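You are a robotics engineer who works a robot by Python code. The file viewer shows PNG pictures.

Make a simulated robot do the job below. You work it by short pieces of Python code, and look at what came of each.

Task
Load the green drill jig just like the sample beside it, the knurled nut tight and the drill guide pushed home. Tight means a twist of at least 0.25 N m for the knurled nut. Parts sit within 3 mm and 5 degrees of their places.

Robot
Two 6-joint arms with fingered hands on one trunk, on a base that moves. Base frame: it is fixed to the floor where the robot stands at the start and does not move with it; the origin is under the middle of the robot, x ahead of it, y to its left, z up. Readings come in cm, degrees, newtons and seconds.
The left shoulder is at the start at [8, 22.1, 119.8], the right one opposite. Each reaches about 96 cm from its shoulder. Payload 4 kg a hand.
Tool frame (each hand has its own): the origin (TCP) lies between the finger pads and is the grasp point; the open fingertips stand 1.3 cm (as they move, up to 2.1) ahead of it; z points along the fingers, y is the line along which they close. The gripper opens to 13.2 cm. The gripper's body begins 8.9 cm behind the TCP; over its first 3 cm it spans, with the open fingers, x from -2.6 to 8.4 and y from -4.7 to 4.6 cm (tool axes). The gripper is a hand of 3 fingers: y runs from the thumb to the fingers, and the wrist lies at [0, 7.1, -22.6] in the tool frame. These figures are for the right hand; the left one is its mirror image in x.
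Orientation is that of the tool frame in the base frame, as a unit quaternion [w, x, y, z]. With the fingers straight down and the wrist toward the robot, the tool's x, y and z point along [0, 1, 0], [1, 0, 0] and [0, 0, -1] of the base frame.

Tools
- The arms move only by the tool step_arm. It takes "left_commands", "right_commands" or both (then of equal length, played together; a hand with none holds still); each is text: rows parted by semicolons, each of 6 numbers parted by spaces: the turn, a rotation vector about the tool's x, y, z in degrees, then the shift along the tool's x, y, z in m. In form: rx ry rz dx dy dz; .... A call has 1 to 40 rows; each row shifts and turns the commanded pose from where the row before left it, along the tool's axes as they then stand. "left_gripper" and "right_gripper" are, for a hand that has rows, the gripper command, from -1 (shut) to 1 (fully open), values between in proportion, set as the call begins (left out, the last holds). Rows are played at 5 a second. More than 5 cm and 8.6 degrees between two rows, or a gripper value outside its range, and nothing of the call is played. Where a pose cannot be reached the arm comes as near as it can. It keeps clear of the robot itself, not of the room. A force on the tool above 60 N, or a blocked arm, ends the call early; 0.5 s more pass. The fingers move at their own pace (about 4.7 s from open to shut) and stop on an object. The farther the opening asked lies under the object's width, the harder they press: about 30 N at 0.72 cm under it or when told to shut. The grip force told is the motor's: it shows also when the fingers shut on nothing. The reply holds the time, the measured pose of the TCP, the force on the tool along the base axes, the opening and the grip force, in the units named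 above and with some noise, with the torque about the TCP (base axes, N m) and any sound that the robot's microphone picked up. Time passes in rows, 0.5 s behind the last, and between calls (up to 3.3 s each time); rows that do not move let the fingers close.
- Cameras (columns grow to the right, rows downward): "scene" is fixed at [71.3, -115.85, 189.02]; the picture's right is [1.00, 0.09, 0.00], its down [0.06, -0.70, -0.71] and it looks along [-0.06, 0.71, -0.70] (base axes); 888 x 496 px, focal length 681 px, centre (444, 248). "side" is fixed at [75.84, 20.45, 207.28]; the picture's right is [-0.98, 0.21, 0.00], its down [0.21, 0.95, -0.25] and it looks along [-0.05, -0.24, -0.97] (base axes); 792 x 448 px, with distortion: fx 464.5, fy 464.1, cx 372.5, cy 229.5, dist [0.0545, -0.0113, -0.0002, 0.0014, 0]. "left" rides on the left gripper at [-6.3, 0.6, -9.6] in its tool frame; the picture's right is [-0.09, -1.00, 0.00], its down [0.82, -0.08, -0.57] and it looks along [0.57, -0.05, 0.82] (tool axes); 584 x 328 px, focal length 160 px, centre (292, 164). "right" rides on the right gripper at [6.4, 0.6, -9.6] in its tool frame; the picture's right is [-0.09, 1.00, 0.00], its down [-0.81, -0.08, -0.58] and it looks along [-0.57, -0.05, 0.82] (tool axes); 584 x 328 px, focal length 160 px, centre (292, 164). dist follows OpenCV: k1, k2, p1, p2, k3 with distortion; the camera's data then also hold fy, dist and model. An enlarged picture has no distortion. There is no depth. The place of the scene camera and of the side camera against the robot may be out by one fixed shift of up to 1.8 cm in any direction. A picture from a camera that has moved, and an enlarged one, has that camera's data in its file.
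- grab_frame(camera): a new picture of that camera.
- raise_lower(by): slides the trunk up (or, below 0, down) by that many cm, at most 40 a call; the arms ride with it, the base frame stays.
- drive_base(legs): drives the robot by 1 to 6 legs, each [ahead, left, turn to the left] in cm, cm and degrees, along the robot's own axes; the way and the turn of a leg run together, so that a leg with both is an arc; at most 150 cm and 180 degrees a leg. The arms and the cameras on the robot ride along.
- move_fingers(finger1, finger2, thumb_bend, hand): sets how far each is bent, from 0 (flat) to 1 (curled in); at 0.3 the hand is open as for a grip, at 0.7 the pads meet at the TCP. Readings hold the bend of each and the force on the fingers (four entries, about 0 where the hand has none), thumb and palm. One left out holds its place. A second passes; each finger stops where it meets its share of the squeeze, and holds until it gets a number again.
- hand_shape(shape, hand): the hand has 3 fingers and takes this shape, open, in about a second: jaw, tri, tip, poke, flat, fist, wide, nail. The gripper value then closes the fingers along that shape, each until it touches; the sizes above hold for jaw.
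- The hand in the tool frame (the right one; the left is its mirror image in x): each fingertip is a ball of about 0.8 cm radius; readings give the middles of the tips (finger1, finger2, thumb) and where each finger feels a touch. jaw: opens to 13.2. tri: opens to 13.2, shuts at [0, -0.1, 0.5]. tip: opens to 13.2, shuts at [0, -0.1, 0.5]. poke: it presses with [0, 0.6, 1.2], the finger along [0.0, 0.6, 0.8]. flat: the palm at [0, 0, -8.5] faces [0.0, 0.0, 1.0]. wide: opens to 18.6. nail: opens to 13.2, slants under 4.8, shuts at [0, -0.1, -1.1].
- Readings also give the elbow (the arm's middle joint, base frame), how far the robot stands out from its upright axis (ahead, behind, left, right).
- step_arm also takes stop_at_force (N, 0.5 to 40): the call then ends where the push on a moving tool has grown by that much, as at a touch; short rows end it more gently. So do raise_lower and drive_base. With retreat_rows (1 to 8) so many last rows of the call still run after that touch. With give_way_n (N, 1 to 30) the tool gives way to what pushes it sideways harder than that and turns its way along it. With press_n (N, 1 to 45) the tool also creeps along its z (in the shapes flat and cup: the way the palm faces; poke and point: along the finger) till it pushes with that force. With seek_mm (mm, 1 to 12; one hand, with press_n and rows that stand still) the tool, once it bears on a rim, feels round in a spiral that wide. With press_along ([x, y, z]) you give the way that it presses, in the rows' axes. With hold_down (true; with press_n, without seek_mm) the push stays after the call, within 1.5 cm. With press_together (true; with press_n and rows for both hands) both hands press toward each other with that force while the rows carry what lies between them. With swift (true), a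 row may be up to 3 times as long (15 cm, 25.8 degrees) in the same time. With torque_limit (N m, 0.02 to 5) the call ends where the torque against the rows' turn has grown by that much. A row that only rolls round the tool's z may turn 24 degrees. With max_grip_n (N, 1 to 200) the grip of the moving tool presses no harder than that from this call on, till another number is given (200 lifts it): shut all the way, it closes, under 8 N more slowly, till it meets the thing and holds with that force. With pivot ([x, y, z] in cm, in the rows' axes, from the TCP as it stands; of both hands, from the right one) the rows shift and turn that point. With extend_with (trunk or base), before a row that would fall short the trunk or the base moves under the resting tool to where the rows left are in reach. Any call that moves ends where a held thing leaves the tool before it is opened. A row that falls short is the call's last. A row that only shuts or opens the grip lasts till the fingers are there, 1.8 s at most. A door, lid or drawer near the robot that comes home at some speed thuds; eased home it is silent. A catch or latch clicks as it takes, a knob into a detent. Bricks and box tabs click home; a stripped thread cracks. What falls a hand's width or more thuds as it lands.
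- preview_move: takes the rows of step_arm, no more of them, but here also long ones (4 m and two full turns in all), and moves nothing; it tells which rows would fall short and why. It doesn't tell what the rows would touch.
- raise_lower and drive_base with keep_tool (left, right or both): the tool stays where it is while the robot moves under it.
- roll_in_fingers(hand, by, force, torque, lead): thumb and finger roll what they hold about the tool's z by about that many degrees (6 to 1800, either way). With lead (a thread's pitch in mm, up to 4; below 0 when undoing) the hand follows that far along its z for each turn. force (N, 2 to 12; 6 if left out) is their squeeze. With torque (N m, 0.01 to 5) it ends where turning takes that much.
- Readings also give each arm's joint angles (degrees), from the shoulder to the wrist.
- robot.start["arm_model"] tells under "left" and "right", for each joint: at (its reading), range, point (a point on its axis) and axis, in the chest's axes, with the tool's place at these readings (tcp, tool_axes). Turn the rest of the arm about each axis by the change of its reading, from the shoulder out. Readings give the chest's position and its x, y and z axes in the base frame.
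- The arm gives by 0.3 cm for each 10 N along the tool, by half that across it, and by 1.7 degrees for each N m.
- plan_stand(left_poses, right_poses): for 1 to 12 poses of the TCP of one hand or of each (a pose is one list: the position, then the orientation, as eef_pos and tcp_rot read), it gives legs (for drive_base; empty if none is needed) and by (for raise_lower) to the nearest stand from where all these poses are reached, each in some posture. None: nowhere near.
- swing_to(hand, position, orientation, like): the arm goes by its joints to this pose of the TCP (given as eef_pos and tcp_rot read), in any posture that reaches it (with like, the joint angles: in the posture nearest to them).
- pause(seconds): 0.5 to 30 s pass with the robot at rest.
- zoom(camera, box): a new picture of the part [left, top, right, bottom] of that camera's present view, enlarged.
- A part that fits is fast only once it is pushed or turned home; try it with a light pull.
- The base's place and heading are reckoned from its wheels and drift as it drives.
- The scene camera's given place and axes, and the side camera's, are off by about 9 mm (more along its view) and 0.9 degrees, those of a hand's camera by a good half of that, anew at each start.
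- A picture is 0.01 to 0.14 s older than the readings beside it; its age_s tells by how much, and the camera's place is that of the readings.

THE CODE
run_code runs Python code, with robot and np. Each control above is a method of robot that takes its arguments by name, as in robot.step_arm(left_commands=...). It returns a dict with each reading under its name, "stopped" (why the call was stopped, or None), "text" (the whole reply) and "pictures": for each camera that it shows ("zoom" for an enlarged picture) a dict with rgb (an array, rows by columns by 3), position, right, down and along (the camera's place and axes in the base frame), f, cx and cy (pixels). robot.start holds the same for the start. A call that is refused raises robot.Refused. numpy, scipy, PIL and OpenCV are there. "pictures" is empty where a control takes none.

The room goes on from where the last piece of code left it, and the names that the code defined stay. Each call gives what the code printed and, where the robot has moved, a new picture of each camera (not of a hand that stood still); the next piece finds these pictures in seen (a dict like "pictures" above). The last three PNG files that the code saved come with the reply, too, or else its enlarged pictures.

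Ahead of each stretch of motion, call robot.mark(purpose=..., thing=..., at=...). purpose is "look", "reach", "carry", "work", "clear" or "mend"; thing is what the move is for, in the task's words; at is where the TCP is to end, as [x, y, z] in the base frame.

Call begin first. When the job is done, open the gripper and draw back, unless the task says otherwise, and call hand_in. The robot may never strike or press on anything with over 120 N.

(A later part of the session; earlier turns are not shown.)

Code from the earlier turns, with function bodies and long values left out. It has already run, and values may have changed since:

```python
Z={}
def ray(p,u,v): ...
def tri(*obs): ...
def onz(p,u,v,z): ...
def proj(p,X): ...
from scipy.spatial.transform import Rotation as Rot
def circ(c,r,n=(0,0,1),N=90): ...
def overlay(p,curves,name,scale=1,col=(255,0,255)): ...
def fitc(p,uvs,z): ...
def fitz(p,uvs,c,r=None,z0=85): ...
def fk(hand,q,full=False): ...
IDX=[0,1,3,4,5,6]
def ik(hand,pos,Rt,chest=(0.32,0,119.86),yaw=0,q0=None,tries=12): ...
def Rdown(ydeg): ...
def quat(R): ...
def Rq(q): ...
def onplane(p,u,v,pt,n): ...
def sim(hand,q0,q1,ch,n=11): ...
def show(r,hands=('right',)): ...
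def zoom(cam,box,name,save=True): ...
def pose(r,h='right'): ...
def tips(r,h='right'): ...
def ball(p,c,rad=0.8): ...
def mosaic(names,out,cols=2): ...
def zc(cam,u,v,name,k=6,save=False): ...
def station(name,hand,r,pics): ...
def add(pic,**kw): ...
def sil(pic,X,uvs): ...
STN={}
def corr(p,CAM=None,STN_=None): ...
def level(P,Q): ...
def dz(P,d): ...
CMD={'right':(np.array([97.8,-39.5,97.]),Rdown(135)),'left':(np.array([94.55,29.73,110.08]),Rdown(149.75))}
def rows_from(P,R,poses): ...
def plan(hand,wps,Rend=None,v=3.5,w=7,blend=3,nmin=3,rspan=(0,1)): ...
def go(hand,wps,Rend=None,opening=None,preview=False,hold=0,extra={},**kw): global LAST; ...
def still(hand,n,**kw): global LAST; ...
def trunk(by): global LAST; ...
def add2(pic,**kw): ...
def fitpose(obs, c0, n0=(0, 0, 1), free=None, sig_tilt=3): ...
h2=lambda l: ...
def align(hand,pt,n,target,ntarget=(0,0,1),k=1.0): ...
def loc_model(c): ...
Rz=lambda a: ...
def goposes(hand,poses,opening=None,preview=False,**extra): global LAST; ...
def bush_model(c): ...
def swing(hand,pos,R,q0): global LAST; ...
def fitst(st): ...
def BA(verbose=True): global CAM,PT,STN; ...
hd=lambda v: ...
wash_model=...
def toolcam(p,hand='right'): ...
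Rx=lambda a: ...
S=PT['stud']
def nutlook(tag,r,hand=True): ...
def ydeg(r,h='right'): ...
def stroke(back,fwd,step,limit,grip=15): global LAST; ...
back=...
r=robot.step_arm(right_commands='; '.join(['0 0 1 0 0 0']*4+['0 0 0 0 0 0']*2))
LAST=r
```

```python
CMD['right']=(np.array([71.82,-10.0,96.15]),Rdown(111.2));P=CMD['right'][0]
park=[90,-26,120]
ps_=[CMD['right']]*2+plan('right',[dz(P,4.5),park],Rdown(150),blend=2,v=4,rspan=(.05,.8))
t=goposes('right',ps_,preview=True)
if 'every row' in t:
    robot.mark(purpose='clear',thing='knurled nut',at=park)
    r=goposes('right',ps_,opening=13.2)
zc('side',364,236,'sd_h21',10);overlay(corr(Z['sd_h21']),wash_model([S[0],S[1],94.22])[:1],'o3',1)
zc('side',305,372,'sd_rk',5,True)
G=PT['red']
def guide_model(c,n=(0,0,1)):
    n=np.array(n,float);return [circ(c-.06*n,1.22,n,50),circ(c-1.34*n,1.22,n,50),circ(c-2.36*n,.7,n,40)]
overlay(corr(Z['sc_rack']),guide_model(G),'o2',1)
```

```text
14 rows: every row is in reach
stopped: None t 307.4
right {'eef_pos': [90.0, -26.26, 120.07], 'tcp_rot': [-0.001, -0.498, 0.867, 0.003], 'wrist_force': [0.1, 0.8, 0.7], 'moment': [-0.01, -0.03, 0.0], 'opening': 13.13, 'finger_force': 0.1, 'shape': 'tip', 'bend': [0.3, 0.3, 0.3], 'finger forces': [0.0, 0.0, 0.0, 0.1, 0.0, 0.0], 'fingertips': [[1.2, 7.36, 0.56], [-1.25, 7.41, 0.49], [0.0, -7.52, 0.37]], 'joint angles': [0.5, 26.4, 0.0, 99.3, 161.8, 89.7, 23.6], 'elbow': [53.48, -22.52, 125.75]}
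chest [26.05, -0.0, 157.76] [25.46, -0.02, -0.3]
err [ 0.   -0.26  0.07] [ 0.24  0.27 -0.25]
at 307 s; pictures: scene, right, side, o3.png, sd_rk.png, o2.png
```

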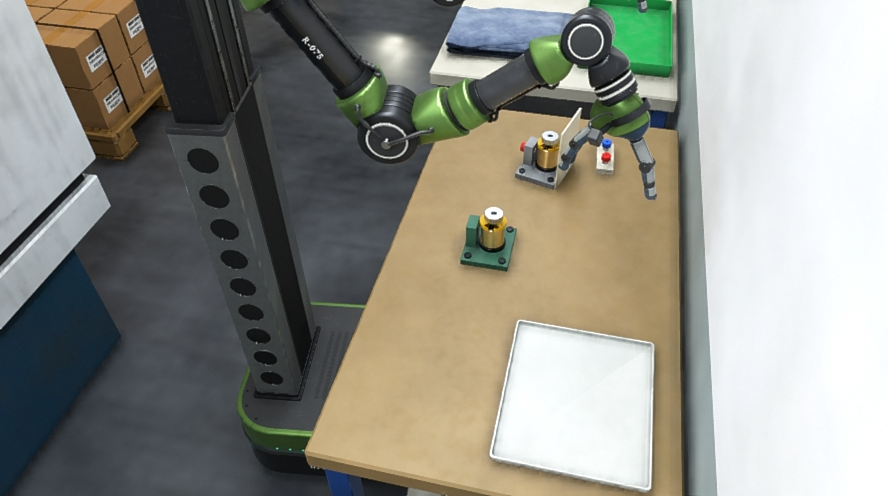

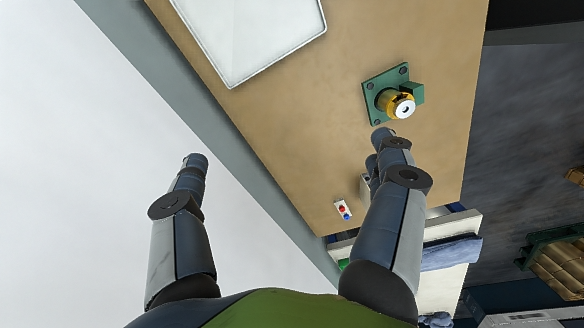

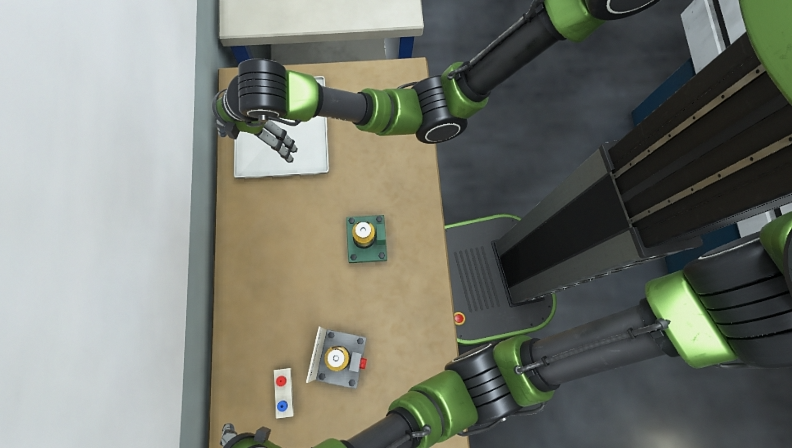

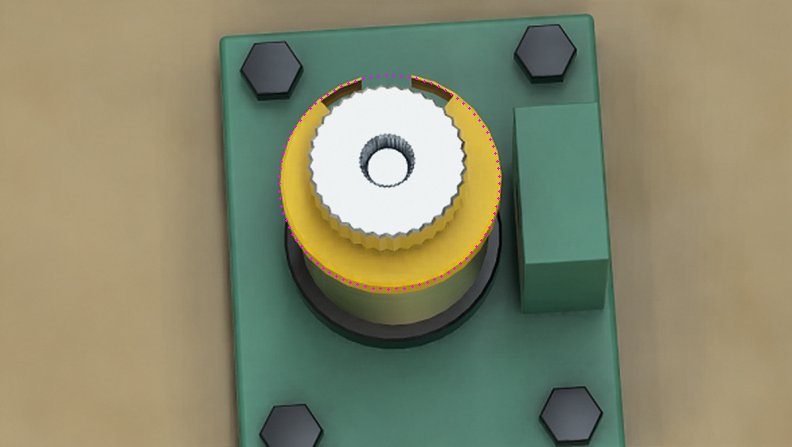

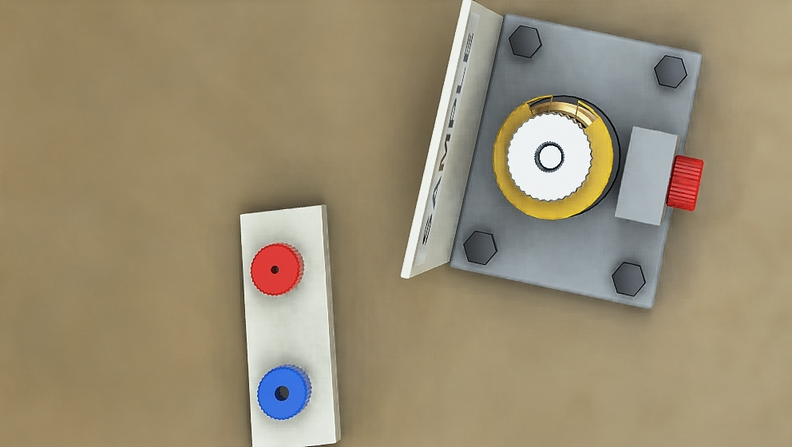

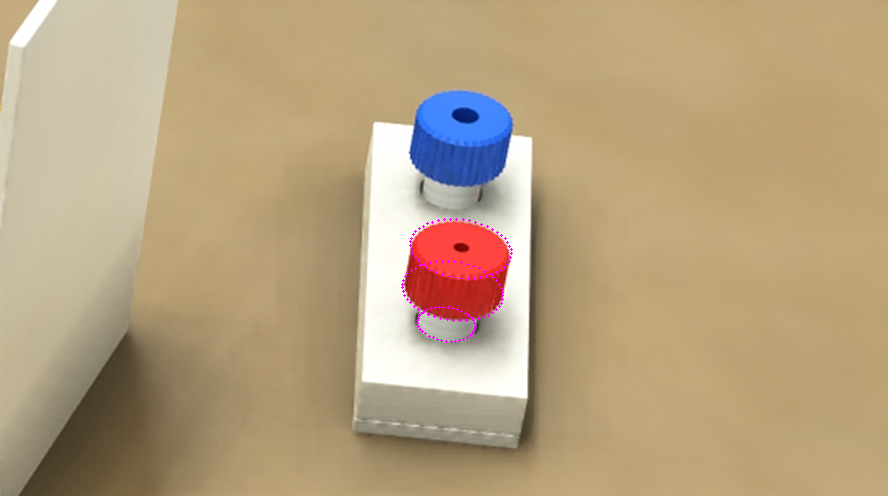

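```python
sg1=tri((corr(Z['sc_sample2']),541,95),(corr(Z['sd_sample2']),263,9));sg2=tri((corr(Z['sc_sample']),521,41),(corr(Z['sd_rk']),405,277));print(sg1,sg2)
ps=dict(robot.start['pictures']['scene']);ps['cam']='scene';print([onz(corr(ps),*uv,85.95) for uv in[(307,455),(452,103)]])
Ry=lambda a:Rot.from_euler('y',a,degrees=True).as_matrix()
Rp=Rdown(152)@Ry(5)@Rx(-2)
ja=np.radians(-8.5);jx=np.array([np.cos(ja),np.sin(ja),0]);jy=np.array([-np.sin(ja),np.cos(ja),0])
Rins=np.stack([[0,0,-1],jy,jx],1)@Ry(5)@Rx(-2);print(Rins[:,2],Rp[:,2])
H=(PT['k--']+PT['k-+'])/2;H[2]=91.07;print(H,PT['holeout'],S-5.45*jx)
chn=np.array([26,0.05,146])
qp=ik('left',dz(G,.2),Rp,chn,-.3,q0=[4,36,0,51,26,-56,137]);print(qp)
ql=ik('left',dz(G,19),Rp,chn,-.3,q0=qp[0]);print(ql)
for d in (1.5,5,8): print(d,ik('left',H-d*jx,Rins,chn,-.3,q0=[-63,-18,0,83,33,29,61]))
qi=ik('left',dz(H,3)-7*jx,Rins,chn,-.3,q0=[-63,-18,0,83,33,29,61]);print(qi)
sim('left',ql[0],qi[0],chn,16)
```

```text
(array([ 85.94,  11.22, 101.97]), [0.01, 0.01]) (array([ 90.65,  22.21, 101.93]), [0.01, 0.01])
[array([ 42.64, -61.55,  85.95]), array([58.57, 47.69, 85.95])]
[ 0.99 -0.11 -0.09] [-0.07 -0.06 -1.  ]
[66.31 -9.14 91.07] [66.3  -9.15 91.08] [66.31 -9.15 95.64]
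[array([  3.7 ,  38.27,   0.  ,  47.53,  26.92, -57.04, 141.36])]
[array([  3.71,  41.15,   0.  ,  74.1 ,  22.47, -83.92, 154.29])]
1.5 [array([-66.08, -16.68,   0.  ,  85.33,  50.66,  25.87,  46.99])]
5 [array([-73.93, -19.  ,   0.  ,  87.06,  60.16,  32.23,  39.45])]
8 [array([-81.55, -20.45,   0.  ,  88.09,  66.92,  38.73,  34.7 ])]
[array([-78.9 , -22.07,   0.  ,  94.75,  71.14,  34.6 ,  28.32])]
0.0 tcp [ 98.  21. 109.] elb [ 61.  24. 120.] wr [ 94.  26. 132.]
0.1 tcp [ 99.  15. 106.] elb [ 59.  21. 118.] wr [ 92.  20. 128.]
0.1 tcp [ 99.   8. 104.] elb [ 57.  19. 117.] wr [ 90.  15. 125.]
0.2 tcp [ 98.   2. 102.] elb [ 54.  17. 115.] wr [ 87.  10. 121.]
0.3 tcp [ 96.  -4. 100.] elb [ 52.  16. 113.] wr [ 84.   5. 118.]
0.3 tcp [94. -9. 99.] elb [ 49.  15. 112.] wr [ 80.   2. 115.]
0.4 tcp [ 90. -14.  98.] elb [ 46.  15. 111.] wr [ 76.  -2. 112.]
0.5 tcp [ 87. -17.  97.] elb [ 43.  16. 110.] wr [ 71.  -4. 110.]
0.5 tcp [ 83. -19.  96.] elb [ 40.  16. 109.] wr [ 67.  -6. 107.]
0.6 tcp [ 79. -20.  96.] elb [ 38.  18. 109.] wr [ 62.  -7. 105.]
0.7 tcp [ 75. -20.  95.] elb [ 36.  20. 108.] wr [ 57.  -7. 103.]
0.7 tcp [ 71. -19.  95.] elb [ 34.  22. 108.] wr [ 52.  -6. 101.]
0.8 tcp [ 68. -17.  94.] elb [ 33.  24. 108.] wr [48. -5. 99.]
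0.9 tcp [ 65. -15.  94.] elb [ 32.  27. 109.] wr [44. -3. 98.]
0.9 tcp [ 62. -12.  94.] elb [ 32.  30. 109.] wr [41. -1. 97.]
1.0 tcp [59. -8. 94.] elb [ 32.  32. 110.] wr [38.  2. 96.]
at 307 s; pictures: none, as the robot has not moved
```

```python
HP=np.array([[0,0,3.3,.9],[0,0,0,2.5],[0,3.5,-4,2.6],[0,-3.5,-4,2.2],[0,0,-11,5],[-7,.6,-10,2.2],[0,3.5,-17,4.5],[0,7.1,-22.6,6.5]])
def boxd(X,c,ax,half):
    d=np.abs((X-c)@ax)-half;return np.linalg.norm(np.maximum(d,0),axis=-1)+np.minimum(d.max(-1),0)
OB={'jig':(np.array([71.2,-9.9,91]),Rz(-8.5),np.array([5.3,3.2,5.4])),'sample':(np.array([83.5,18.8,91]),Rz(-23.5),np.array([5.5,6.2,5.4])),'sign':(np.array([88.3,16.7,94]),Rz(-23.5),np.array([.2,6.1,8])),'table':(np.array([81,-11,84]),Rz(-8.3),np.array([30.5,55,2])),'rhand':(np.array([88,-25,122]),Rz(-30),np.array([10,5,15]))}
def clear(T,R,extra=None):
    X=HP[:,:3]@R.T+T;rr=HP[:,3]
    if extra is not None: X=np.r_[X,extra];rr=np.r_[rr,[5.5]*len(extra)]
    return {k:float((boxd(X,*v)-rr).min()) for k,v in OB.items()}
def simc(q0,q1,ch):
    out={};dev=0;A_=fk('left',q0)[0];B_=fk('left',q1)[0];u=(B_-A_)/np.linalg.norm(B_-A_);zmin=999
    for s in np.linspace(0,1,25):
        T,R,pts_=fk('left',q0*(1-s)+q1*s,True);c=clear(T+ch,R,np.array([pts_[3]*(1-a)+pts_[5]*a+ch for a in(0,.33,.66)]))
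        for k in c: out[k]=round(min(out.get(k,99),c[k]),1)
        dev=max(dev,np.linalg.norm(np.cross(T-A_,u)));zmin=min(zmin,T[2]+ch[2])
    return out,round(dev,1),round(zmin,1)
for st in (dz(G,19),np.array([92,20,109]),np.array([85,18,110])):
  q0=ik('left',st,Rp,chn,-.3,q0=ql[0])[0];print('start',st,q0.round())
  for e,yaw in (([60,-8,104],0),([60,-4,106],15),([62,0,106],25),([62,0,102],25),([62,4,104],35)):
    q1=ik('left',e,Rz(yaw)@Rins,chn,-.3,q0=qi[0])
    print('  ',e,yaw,q1[0].round() if q1 else None,simc(q0,q1[0],chn) if q1 else '')
```

```text
start [ 98.42  20.88 108.91] [  4.  41.   0.  74.  22. -84. 154.]
   [60, -8, 104] 0 [-77. -26.   0. 115.  95.  31.  -0.] ({'jig': 6.2, 'sample': 10.8, 'sign': 7.2, 'table': 14.0, 'rhand': -3.9}, np.float64(24.1), np.float64(104.0))
   [60, -4, 106] 15 [-83. -24.   0. 117.  97.  52.  -3.] ({'jig': 8.6, 'sample': 10.8, 'sign': 7.2, 'table': 16.0, 'rhand': -5.4}, np.float64(27.9), np.float64(106.0))
   [62, 0, 106] 25 [-78. -23.   0. 116.  97.  57.  -3.] ({'jig': 8.4, 'sample': 10.8, 'sign': 7.2, 'table': 16.0, 'rhand': -4.0}, np.float64(28.5), np.float64(106.0))
   [62, 0, 102] 25 [-78. -23.   0. 109.  92.  57.   5.] ({'jig': 4.2, 'sample': 10.8, 'sign': 7.2, 'table': 12.0, 'rhand': -4.4}, np.float64(28.5), np.float64(102.0))
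   [62, 4, 104] 35 [-77. -23.   0. 112.  94.  66.   2.] ({'jig': 7.0, 'sample': 10.8, 'sign': 7.2, 'table': 14.0, 'rhand': -2.9}, np.float64(30.0), np.float64(104.0))
start [ 92  20 109] [  3.  32.   0.  91.  22. -91. 158.]
   [60, -8, 104] 0 [-77. -26.   0. 115.  95.  31.  -0.] ({'jig': 6.9, 'sample': 8.2, 'sign': 3.1, 'table': 14.0, 'rhand': -3.1}, np.float64(22.0), np.float64(104.0))
   [60, -4, 106] 15 [-83. -24.   0. 117.  97.  52.  -3.] ({'jig': 9.0, 'sample': 8.5, 'sign': 3.1, 'table': 16.0, 'rhand': -4.5}, np.float64(26.2), np.float64(106.0))
   [62, 0, 106] 25 [-78. -23.   0. 116.  97.  57.  -3.] ({'jig': 8.9, 'sample': 8.5, 'sign': 3.1, 'table': 16.0, 'rhand': -2.7}, np.float64(27.2), np.float64(106.0))
   [62, 0, 102] 25 [-78. -23.   0. 109.  92.  57.   5.] ({'jig': 4.8, 'sample': 8.5, 'sign': 3.1, 'table': 12.0, 'rhand': -3.0}, np.float64(27.2), np.float64(102.0))
   [62, 4, 104] 35 [-77. -23.   0. 112.  94.  66.   2.] ({'jig': 8.0, 'sample': 8.5, 'sign': 3.1, 'table': 14.0, 'rhand': -2.4}, np.float64(29.0), np.float64(104.0))
start [ 85  18 110] [  1.  23.   0. 108.  21. -98. 162.]
   [60, -8, 104] 0 [-77. -26.   0. 115.  95.  31.  -0.] ({'jig': 6.9, 'sample': 7.8, 'sign': 2.2, 'table': 14.0, 'rhand': -1.5}, np.float64(20.1), np.float64(104.0))
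   [60, -4, 106] 15 [-83. -24.   0. 117.  97.  52.  -3.] ({'jig': 9.2, 'sample': 8.5, 'sign': 3.1, 'table': 16.0, 'rhand': -3.2}, np.float64(24.6), np.float64(106.0))
   [62, 0, 106] 25 [-78. -23.   0. 116.  97.  57.  -3.] ({'jig': 9.2, 'sample': 8.6, 'sign': 3.2, 'table': 16.0, 'rhand': -2.1}, np.float64(25.9), np.float64(106.0))
   [62, 0, 102] 25 [-78. -23.   0. 109.  92.  57.   5.] ({'jig': 5.4, 'sample': 8.2, 'sign': 2.8, 'table': 12.0, 'rhand': -2.6}, np.float64(26.2), np.float64(102.0))
   [62, 4, 104] 35 [-77. -23.   0. 112.  94.  66.   2.] ({'jig': 8.5, 'sample': 8.6, 'sign': 3.1, 'table': 14.0, 'rhand': -1.6}, np.float64(28.2), np.float64(104.0))
at 307 s; pictures: none, as the robot has not moved
```

```python
from scipy.optimize import minimize
pre=H-5.5*jx
qe=ik('left',pre,Rins,chn,-.3,q0=qi[0])[0];print(qe)
Ts=dz(G,19)
def cost(x):
    q=np.zeros(7);q[IDX]=x;T,R=fk('left',q);T=T+chn;pen=0;Ln=np.linalg.norm(T-Ts);prev=T
    for s in np.linspace(0,1,9):
        T2,R2,p_=fk('left',q*(1-s)+qe*s,True);T2=T2+chn;c=clear(T2,R2);need=7*(1-s)+1.5*s
        pen+=sum(max(0,need-v)**2 for v in c.values());Ln+=np.linalg.norm(T2-prev);prev=T2
    return Ln+3*pen+.05*np.abs(q-qe).max()+.1*np.degrees(Rot.from_matrix(R.T@Rp).magnitude()+Rot.from_matrix(R.T@Rins).magnitude())+max(0,106-T[2])**2
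s=minimize(cost,[-25,-15,110,40,-30,100],bounds=[(-100,60),(-45,60),(30,132),(-10,110),(-90,-25),(20,165)],method='L-BFGS-B',options=dict(maxiter=40))
qm=np.zeros(7);qm[IDX]=s.x;Tm,Rm=fk('left',qm);Tm=Tm+chn;print(qm,Tm,Rm[:,2],s.fun);print(simc(qm,qe,chn));sim('left',qm,qe,chn)
```

```text
[-75.15 -19.27   0.    87.26  61.37  33.25  38.56]
[-62.45 -35.53   0.   132.   -10.   -25.   108.34] [ 59.48  -4.35 105.47] [ 0.91 -0.26 -0.32] 87.84360491972973
({'jig': 0.9, 'sample': 24.1, 'sign': 27.6, 'table': 1.1, 'rhand': 19.9}, np.float64(7.0), np.float64(91.1))
0.0 tcp [ 59.  -4. 105.] elb [ 25.  39. 113.] wr [ 41.   8. 113.]
0.1 tcp [ 59.  -7. 104.] elb [ 26.  38. 113.] wr [ 41.   7. 111.]
0.2 tcp [ 58.  -9. 103.] elb [ 27.  37. 112.] wr [ 41.   6. 109.]
0.3 tcp [ 58. -11. 102.] elb [ 27.  37. 112.] wr [ 41.   5. 107.]
0.4 tcp [ 57. -12. 101.] elb [ 28.  36. 111.] wr [ 41.   5. 105.]
0.5 tcp [ 58. -13. 100.] elb [ 29.  35. 111.] wr [ 41.   4. 103.]
0.6 tcp [ 58. -13.  98.] elb [ 29.  34. 111.] wr [ 41.   3. 101.]
0.7 tcp [ 59. -12.  97.] elb [ 30.  33. 110.] wr [40.  3. 99.]
0.8 tcp [ 60. -11.  95.] elb [ 31.  32. 110.] wr [40.  2. 97.]
0.9 tcp [ 60. -10.  93.] elb [ 31.  32. 110.] wr [40.  2. 95.]
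1.0 tcp [61. -8. 91.] elb [ 32.  31. 109.] wr [39.  1. 93.]
at 307 s; pictures: none, as the robot has not moved
```

```python
CMD['left']=(np.array([94.62,29.76,125.03]),Rdown(149.75));print(pose(r,'left')[0])
robot.mark(purpose='reach',thing='red drill guide',at=[G[0],G[1],90.1])
ps_=plan('left',[[G[0],G[1],105.3]],Rp,nmin=14)
t=goposes('left',ps_,preview=True)
if 'every row' in t:
    r=goposes('left',ps_,opening=3.6)
    if r['left_opening']<4.5:
        r=robot.raise_lower(by=-12);LAST=r;show(r,('left',))
        for h in CMD: CMD[h]=(dz(CMD[h][0],-12),CMD[h][1])
        zc('left',292,120,'l3_a',2.5);zc('left',292,130,'l3_b',5);zc('scene',600,145,'sc_g1',7);station('l3','left',r,['l3_a','l3_b'])
        RP=['red','blue','rack--','rack+-']
        for n_,s in(('l3_a',2),('sc_g1',1)):
            p=corr(Z[n_]);overlay(p,[PT[k] for k in RP]+[ball(p,t,.75) for t in tips(r,'left')],'o_'+n_,s)
```

```text
[ 94.75  29.63 125.08]
14 rows: every row is in reach
stopped: None t 310.7
left {'eef_pos': [98.52, 20.83, 105.29], 'tcp_rot': [-0.047, -0.513, 0.857, -0.006], 'wrist_force': [0.3, 0.7, 0.8], 'moment': [-0.01, -0.01, -0.02], 'opening': 3.62, 'finger_force': 0.1, 'shape': 'jaw', 'bend': [0.59, 0.59, 0.59], 'finger forces': [0.0, 0.1, 0.1, 0.1, 0.0, 0.1], 'fingertips': [[-1.25, 2.64, 0.5], [1.24, 2.65, 0.47], [0.01, -2.65, 0.32]], 'joint angles': [3.6, 36.9, 0.0, 56.3, 24.9, -63.4, 145.0], 'elbow': [59.41, 23.37, 129.98]}
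chest [26.06, -0.04, 157.76] [25.46, -0.02, -0.3]
err [ 0.1  -0.05 -0.01] [ 0.11  0.15 -0.11]
stopped: None t 312.6
left {'eef_pos': [98.46, 20.79, 93.32], 'tcp_rot': [-0.045, -0.513, 0.857, -0.007], 'wrist_force': [0.5, -0.9, -0.6], 'moment': [0.0, 0.01, 0.0], 'opening': 3.62, 'finger_force': 0.1, 'shape': 'jaw', 'bend': [0.59, 0.59, 0.59], 'finger forces': [0.0, 0.0, 0.0, 0.0, 0.0, 0.1], 'fingertips': [[-1.25, 2.64, 0.5], [1.24, 2.65, 0.47], [0.01, -2.65, 0.32]], 'joint angles': [3.5, 36.8, 0.0, 56.7, 24.9, -63.6, 145.2], 'elbow': [58.89, 23.61, 118.09]}
chest [26.2, -0.14, 145.67] [25.46, -0.02, -0.3]
at 313 s; pictures: scene, right, left, side, o_l3_a.png, o_sc_g1.png
```

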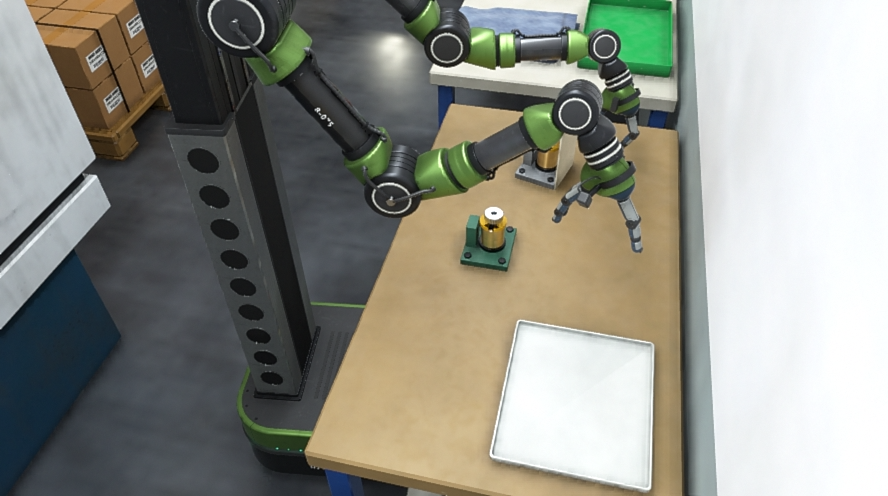

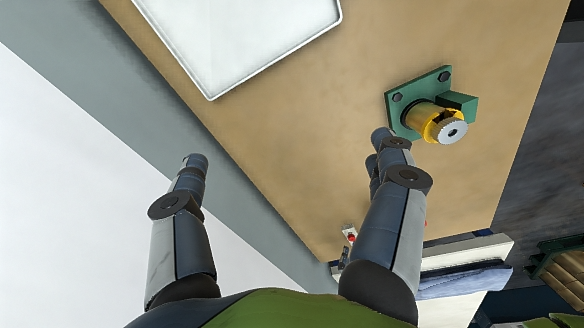

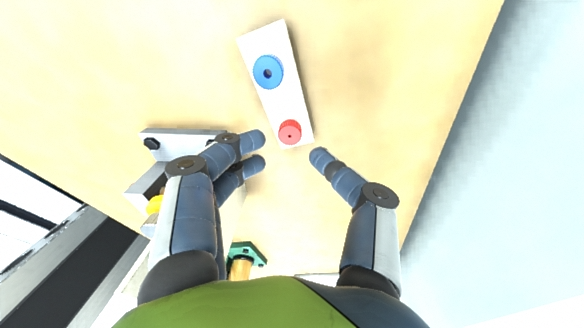

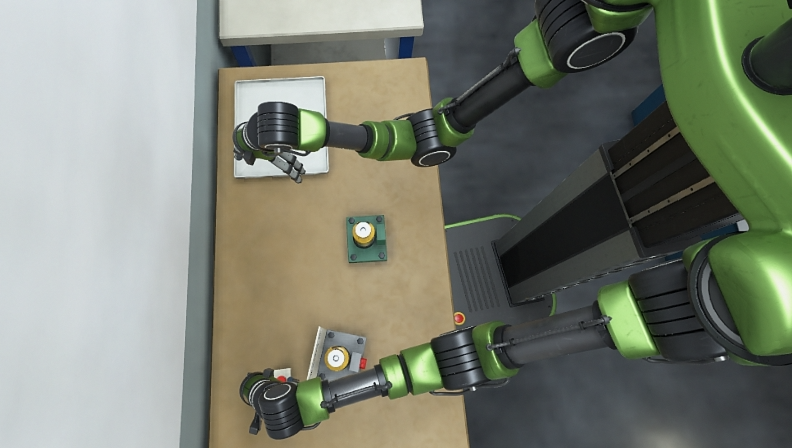

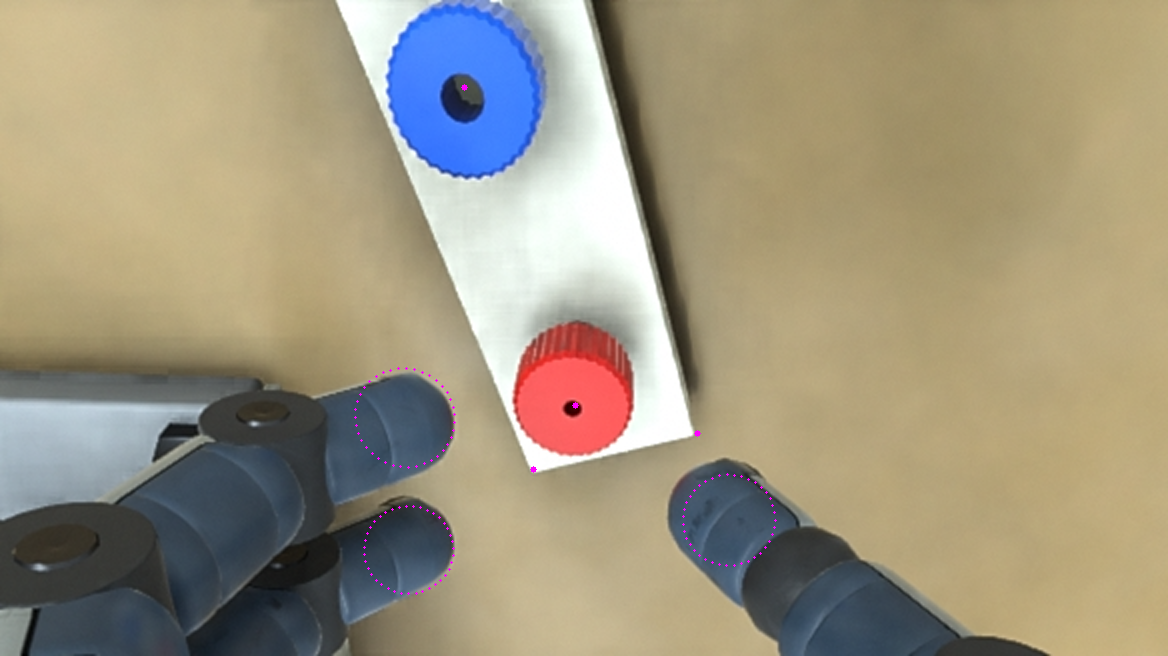

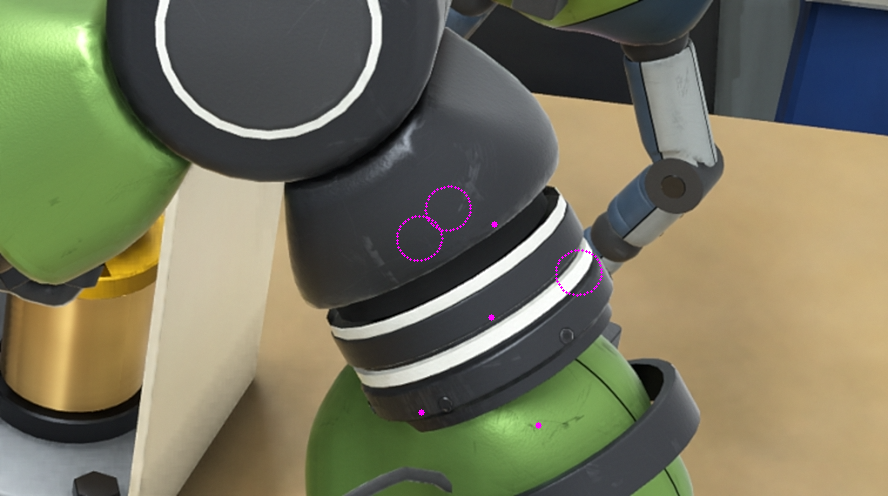

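```python
add2('l3_a',red=(572.5,408),blue=(462.5,98),rackMM=(535,471),rackPM=(694,434))
t=tips(r,'left');sil('l3_a',t[0],h2([(455,422),(443,388),(442,455)]));sil('l3_a',t[1],h2([(454,546),(442,512),(441,577)]));sil('l3_a',t[2],h2([(668,513),(682,479),(680,547)]))
BA(['red','blue','holeout']);G=PT['red'];print(STN['l3'])
g=G+[0,0,-.35]-Rp@[0,0,.42]-[.04,-.05,0];print(g)
r=go('left',[g],nmin=5)
zc('left',292,150,'l4_a',3);zc('right',350,236,'r_g2',6);station('l4','left',r,['l4_a']);station('rg2','right',r,['r_g2']);zc('side',282,380,'sd_g2',8)
for n_,s in(('l4_a',2),('r_g2',2),('sd_g2',1)):
    p=corr(Z[n_]);overlay(p,guide_model(G)+[ball(p,t,.75) for t in tips(r,'left')],'o_'+n_,s)
```

```text
cost 50.81654311903876 559 [('left', array([ 0.6,  0.7, -0.3, -1.4, -0.1, -2.2]))] {'scene': array([ 0.29,  0.57, -0.22, -0.08, -0.9 ,  0.76]), 'side': array([-0.43,  0.02,  0.13, -0.33, -1.15, -0.1 ]), 'left': array([ 0.24,  0.26, -0.13, -0.71, -0.06, -1.12]), 'right': array([ 0.44,  0.15, -0.53,  0.46,  0.54, -0.73])}
red [98.44 20.85 89.92]
blue [99.01 26.42 89.93]
holeout [66.31 -9.16 91.1 ]
[-0.   -0.   -0.03  0.05  0.04  0.05]
[98.43 20.93 89.99]
stopped: None t 314.0
left {'eef_pos': [98.61, 20.88, 90.01], 'tcp_rot': [-0.046, -0.514, 0.857, -0.006], 'wrist_force': [0.1, -0.5, 0.3], 'moment': [-0.02, 0.01, -0.01], 'opening': 3.62, 'finger_force': 0.0, 'shape': 'jaw', 'bend': [0.59, 0.59, 0.59], 'finger forces': [0.1, 0.0, 0.1, 0.0, 0.0, 0.0], 'fingertips': [[-1.25, 2.64, 0.5], [1.24, 2.65, 0.47], [0.01, -2.65, 0.32]], 'joint angles': [3.6, 38.1, 0.0, 48.7, 26.5, -57.7, 141.8], 'elbow': [59.93, 23.5, 118.32]}
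chest [26.16, -0.15, 145.7] [25.46, -0.02, -0.3]
err [ 0.18 -0.05  0.02] [ 0.17  0.05 -0.01]
at 314 s; pictures: scene, left, side, o_l4_a.png, o_r_g2.png, o_sd_g2.png
```

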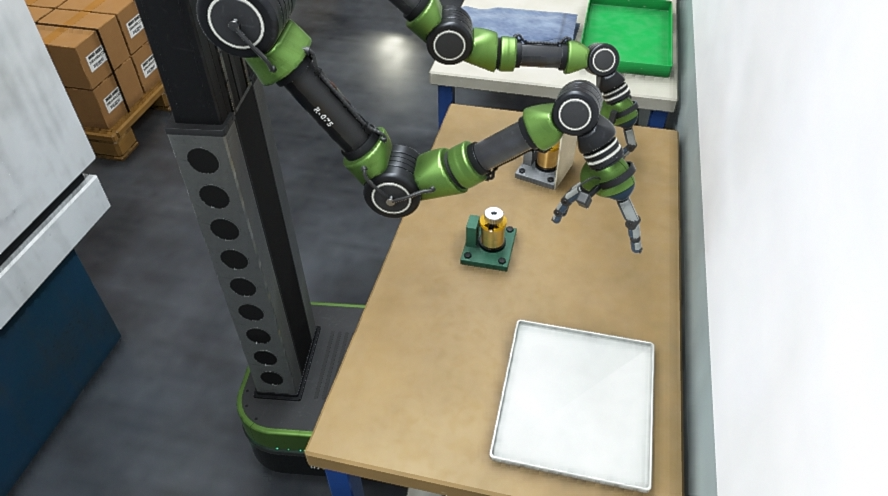

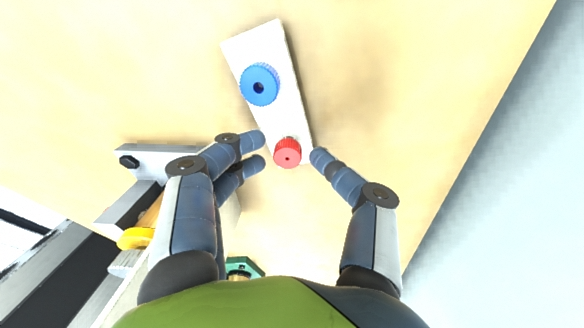

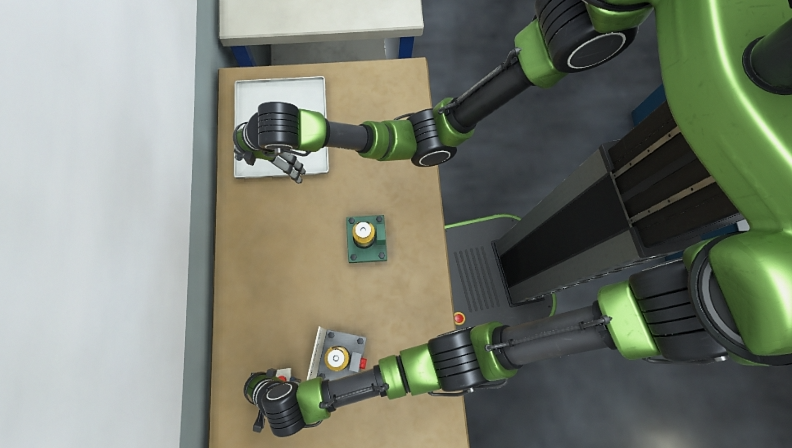

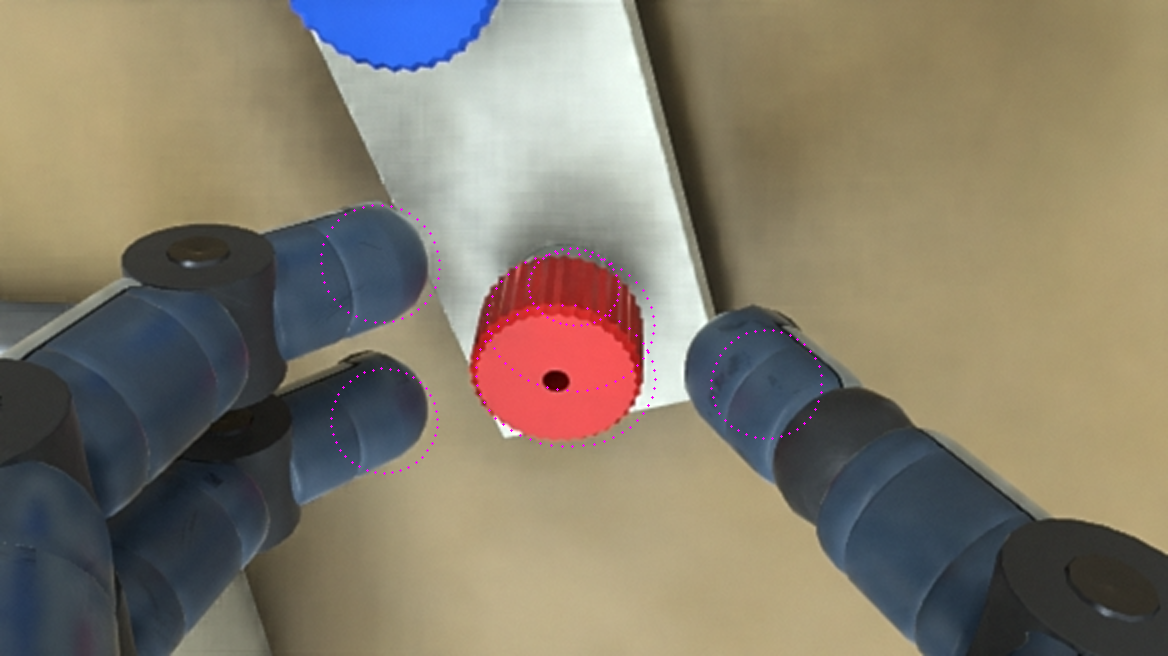

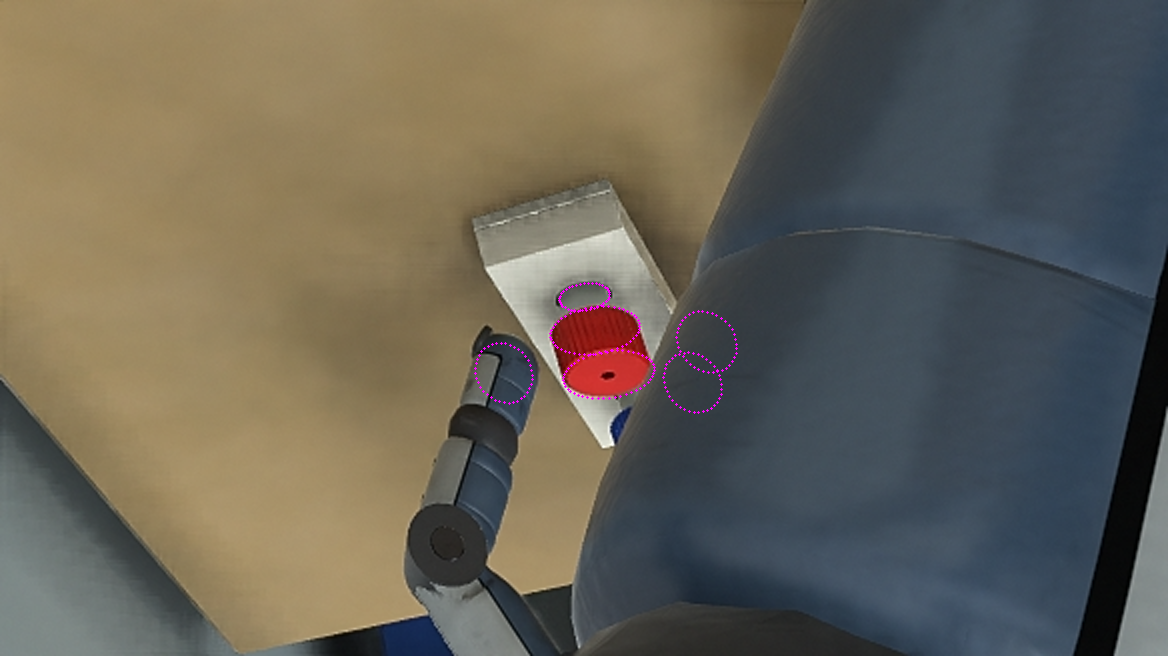

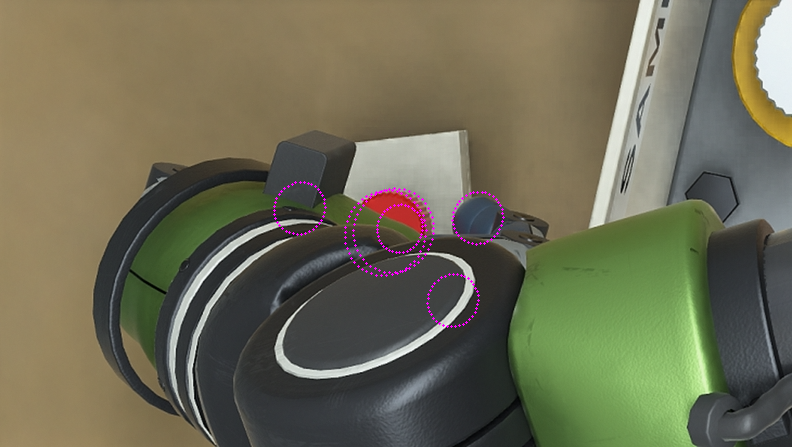

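```python
r=still('left',4,left_gripper=-1,max_grip_n=12)
zc('left',290,152,'l5_a',4.5);station('l5','left',r,['l5_a']);overlay(Z['l5_a'],[],'o1',2)
if 1.2<r['left_opening']<2.4 and min(np.array(r['left_finger forces'])[[0,1,4]])>1.5:
    robot.mark(purpose='carry',thing='red drill guide',at=(H-4.5*jx).tolist())
    r=go('left',[dz(CMD['left'][0],3)],nmin=5)
    zc('left',290,152,'l6_a',4.5);station('l6','left',r,['l6_a']);overlay(Z['l6_a'],[],'o2',2)
    zc('right',352,242,'r_g3',7);station('rg3','right',r,['r_g3']);overlay(corr(Z['r_g3']),guide_model(dz(G,3))+[circ(dz(G,3-3.6),.7)],'o3',2)
```

```text
stopped: None t 316.5
left {'eef_pos': [98.6, 20.88, 89.96], 'tcp_rot': [-0.046, -0.514, 0.857, -0.006], 'wrist_force': [0.1, -0.1, -0.2], 'mean force': [0.19, -0.11, 0.13], 'moment': [0.01, 0.0, 0.0], 'opening': 1.64, 'finger_force': 10.8, 'shape': 'jaw', 'bend': [0.66, 0.64, 0.66], 'finger forces': [4.1, 5.6, 0.1, 0.0, 9.3, 0.0], 'fingertips': [[-1.2, 1.51, 0.54], [1.2, 1.75, 0.48], [0.08, -1.57, 0.4]], 'touch': [[-0.76, 1.18, 0.52], [0.82, 1.31, 0.41], [0.12, -0.8, 0.42]], 'joint angles': [3.6, 38.0, 0.0, 48.7, 26.5, -57.6, 141.7], 'elbow': [59.93, 23.5, 118.32]}
chest [26.17, -0.14, 145.69] [25.46, -0.02, -0.3]
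stopped: None t 317.9
left {'eef_pos': [98.57, 21.0, 93.02], 'tcp_rot': [-0.046, -0.514, 0.857, -0.006], 'wrist_force': [-0.2, -0.2, -0.9], 'moment': [0.01, -0.03, 0.0], 'opening': 1.64, 'finger_force': 12.2, 'shape': 'jaw', 'bend': [0.66, 0.64, 0.66], 'finger forces': [4.2, 6.2, 0.0, 0.1, 10.0, 0.0], 'fingertips': [[-1.18, 1.47, 0.39], [1.2, 1.75, 0.48], [0.08, -1.57, 0.4]], 'touch': [[-0.74, 1.19, 0.38], [0.81, 1.29, 0.38], [0.0, -0.94, 0.4]], 'joint angles': [3.7, 37.1, 0.0, 55.6, 25.1, -62.9, 144.6], 'elbow': [59.43, 23.58, 118.42]}
chest [26.16, -0.15, 145.7] [25.46, -0.02, -0.3]
err [0.14 0.07 0.03] [ 0.17  0.05 -0.01]
at 318 s; pictures: scene, left, side, o1.png, o2.png, o3.png
```

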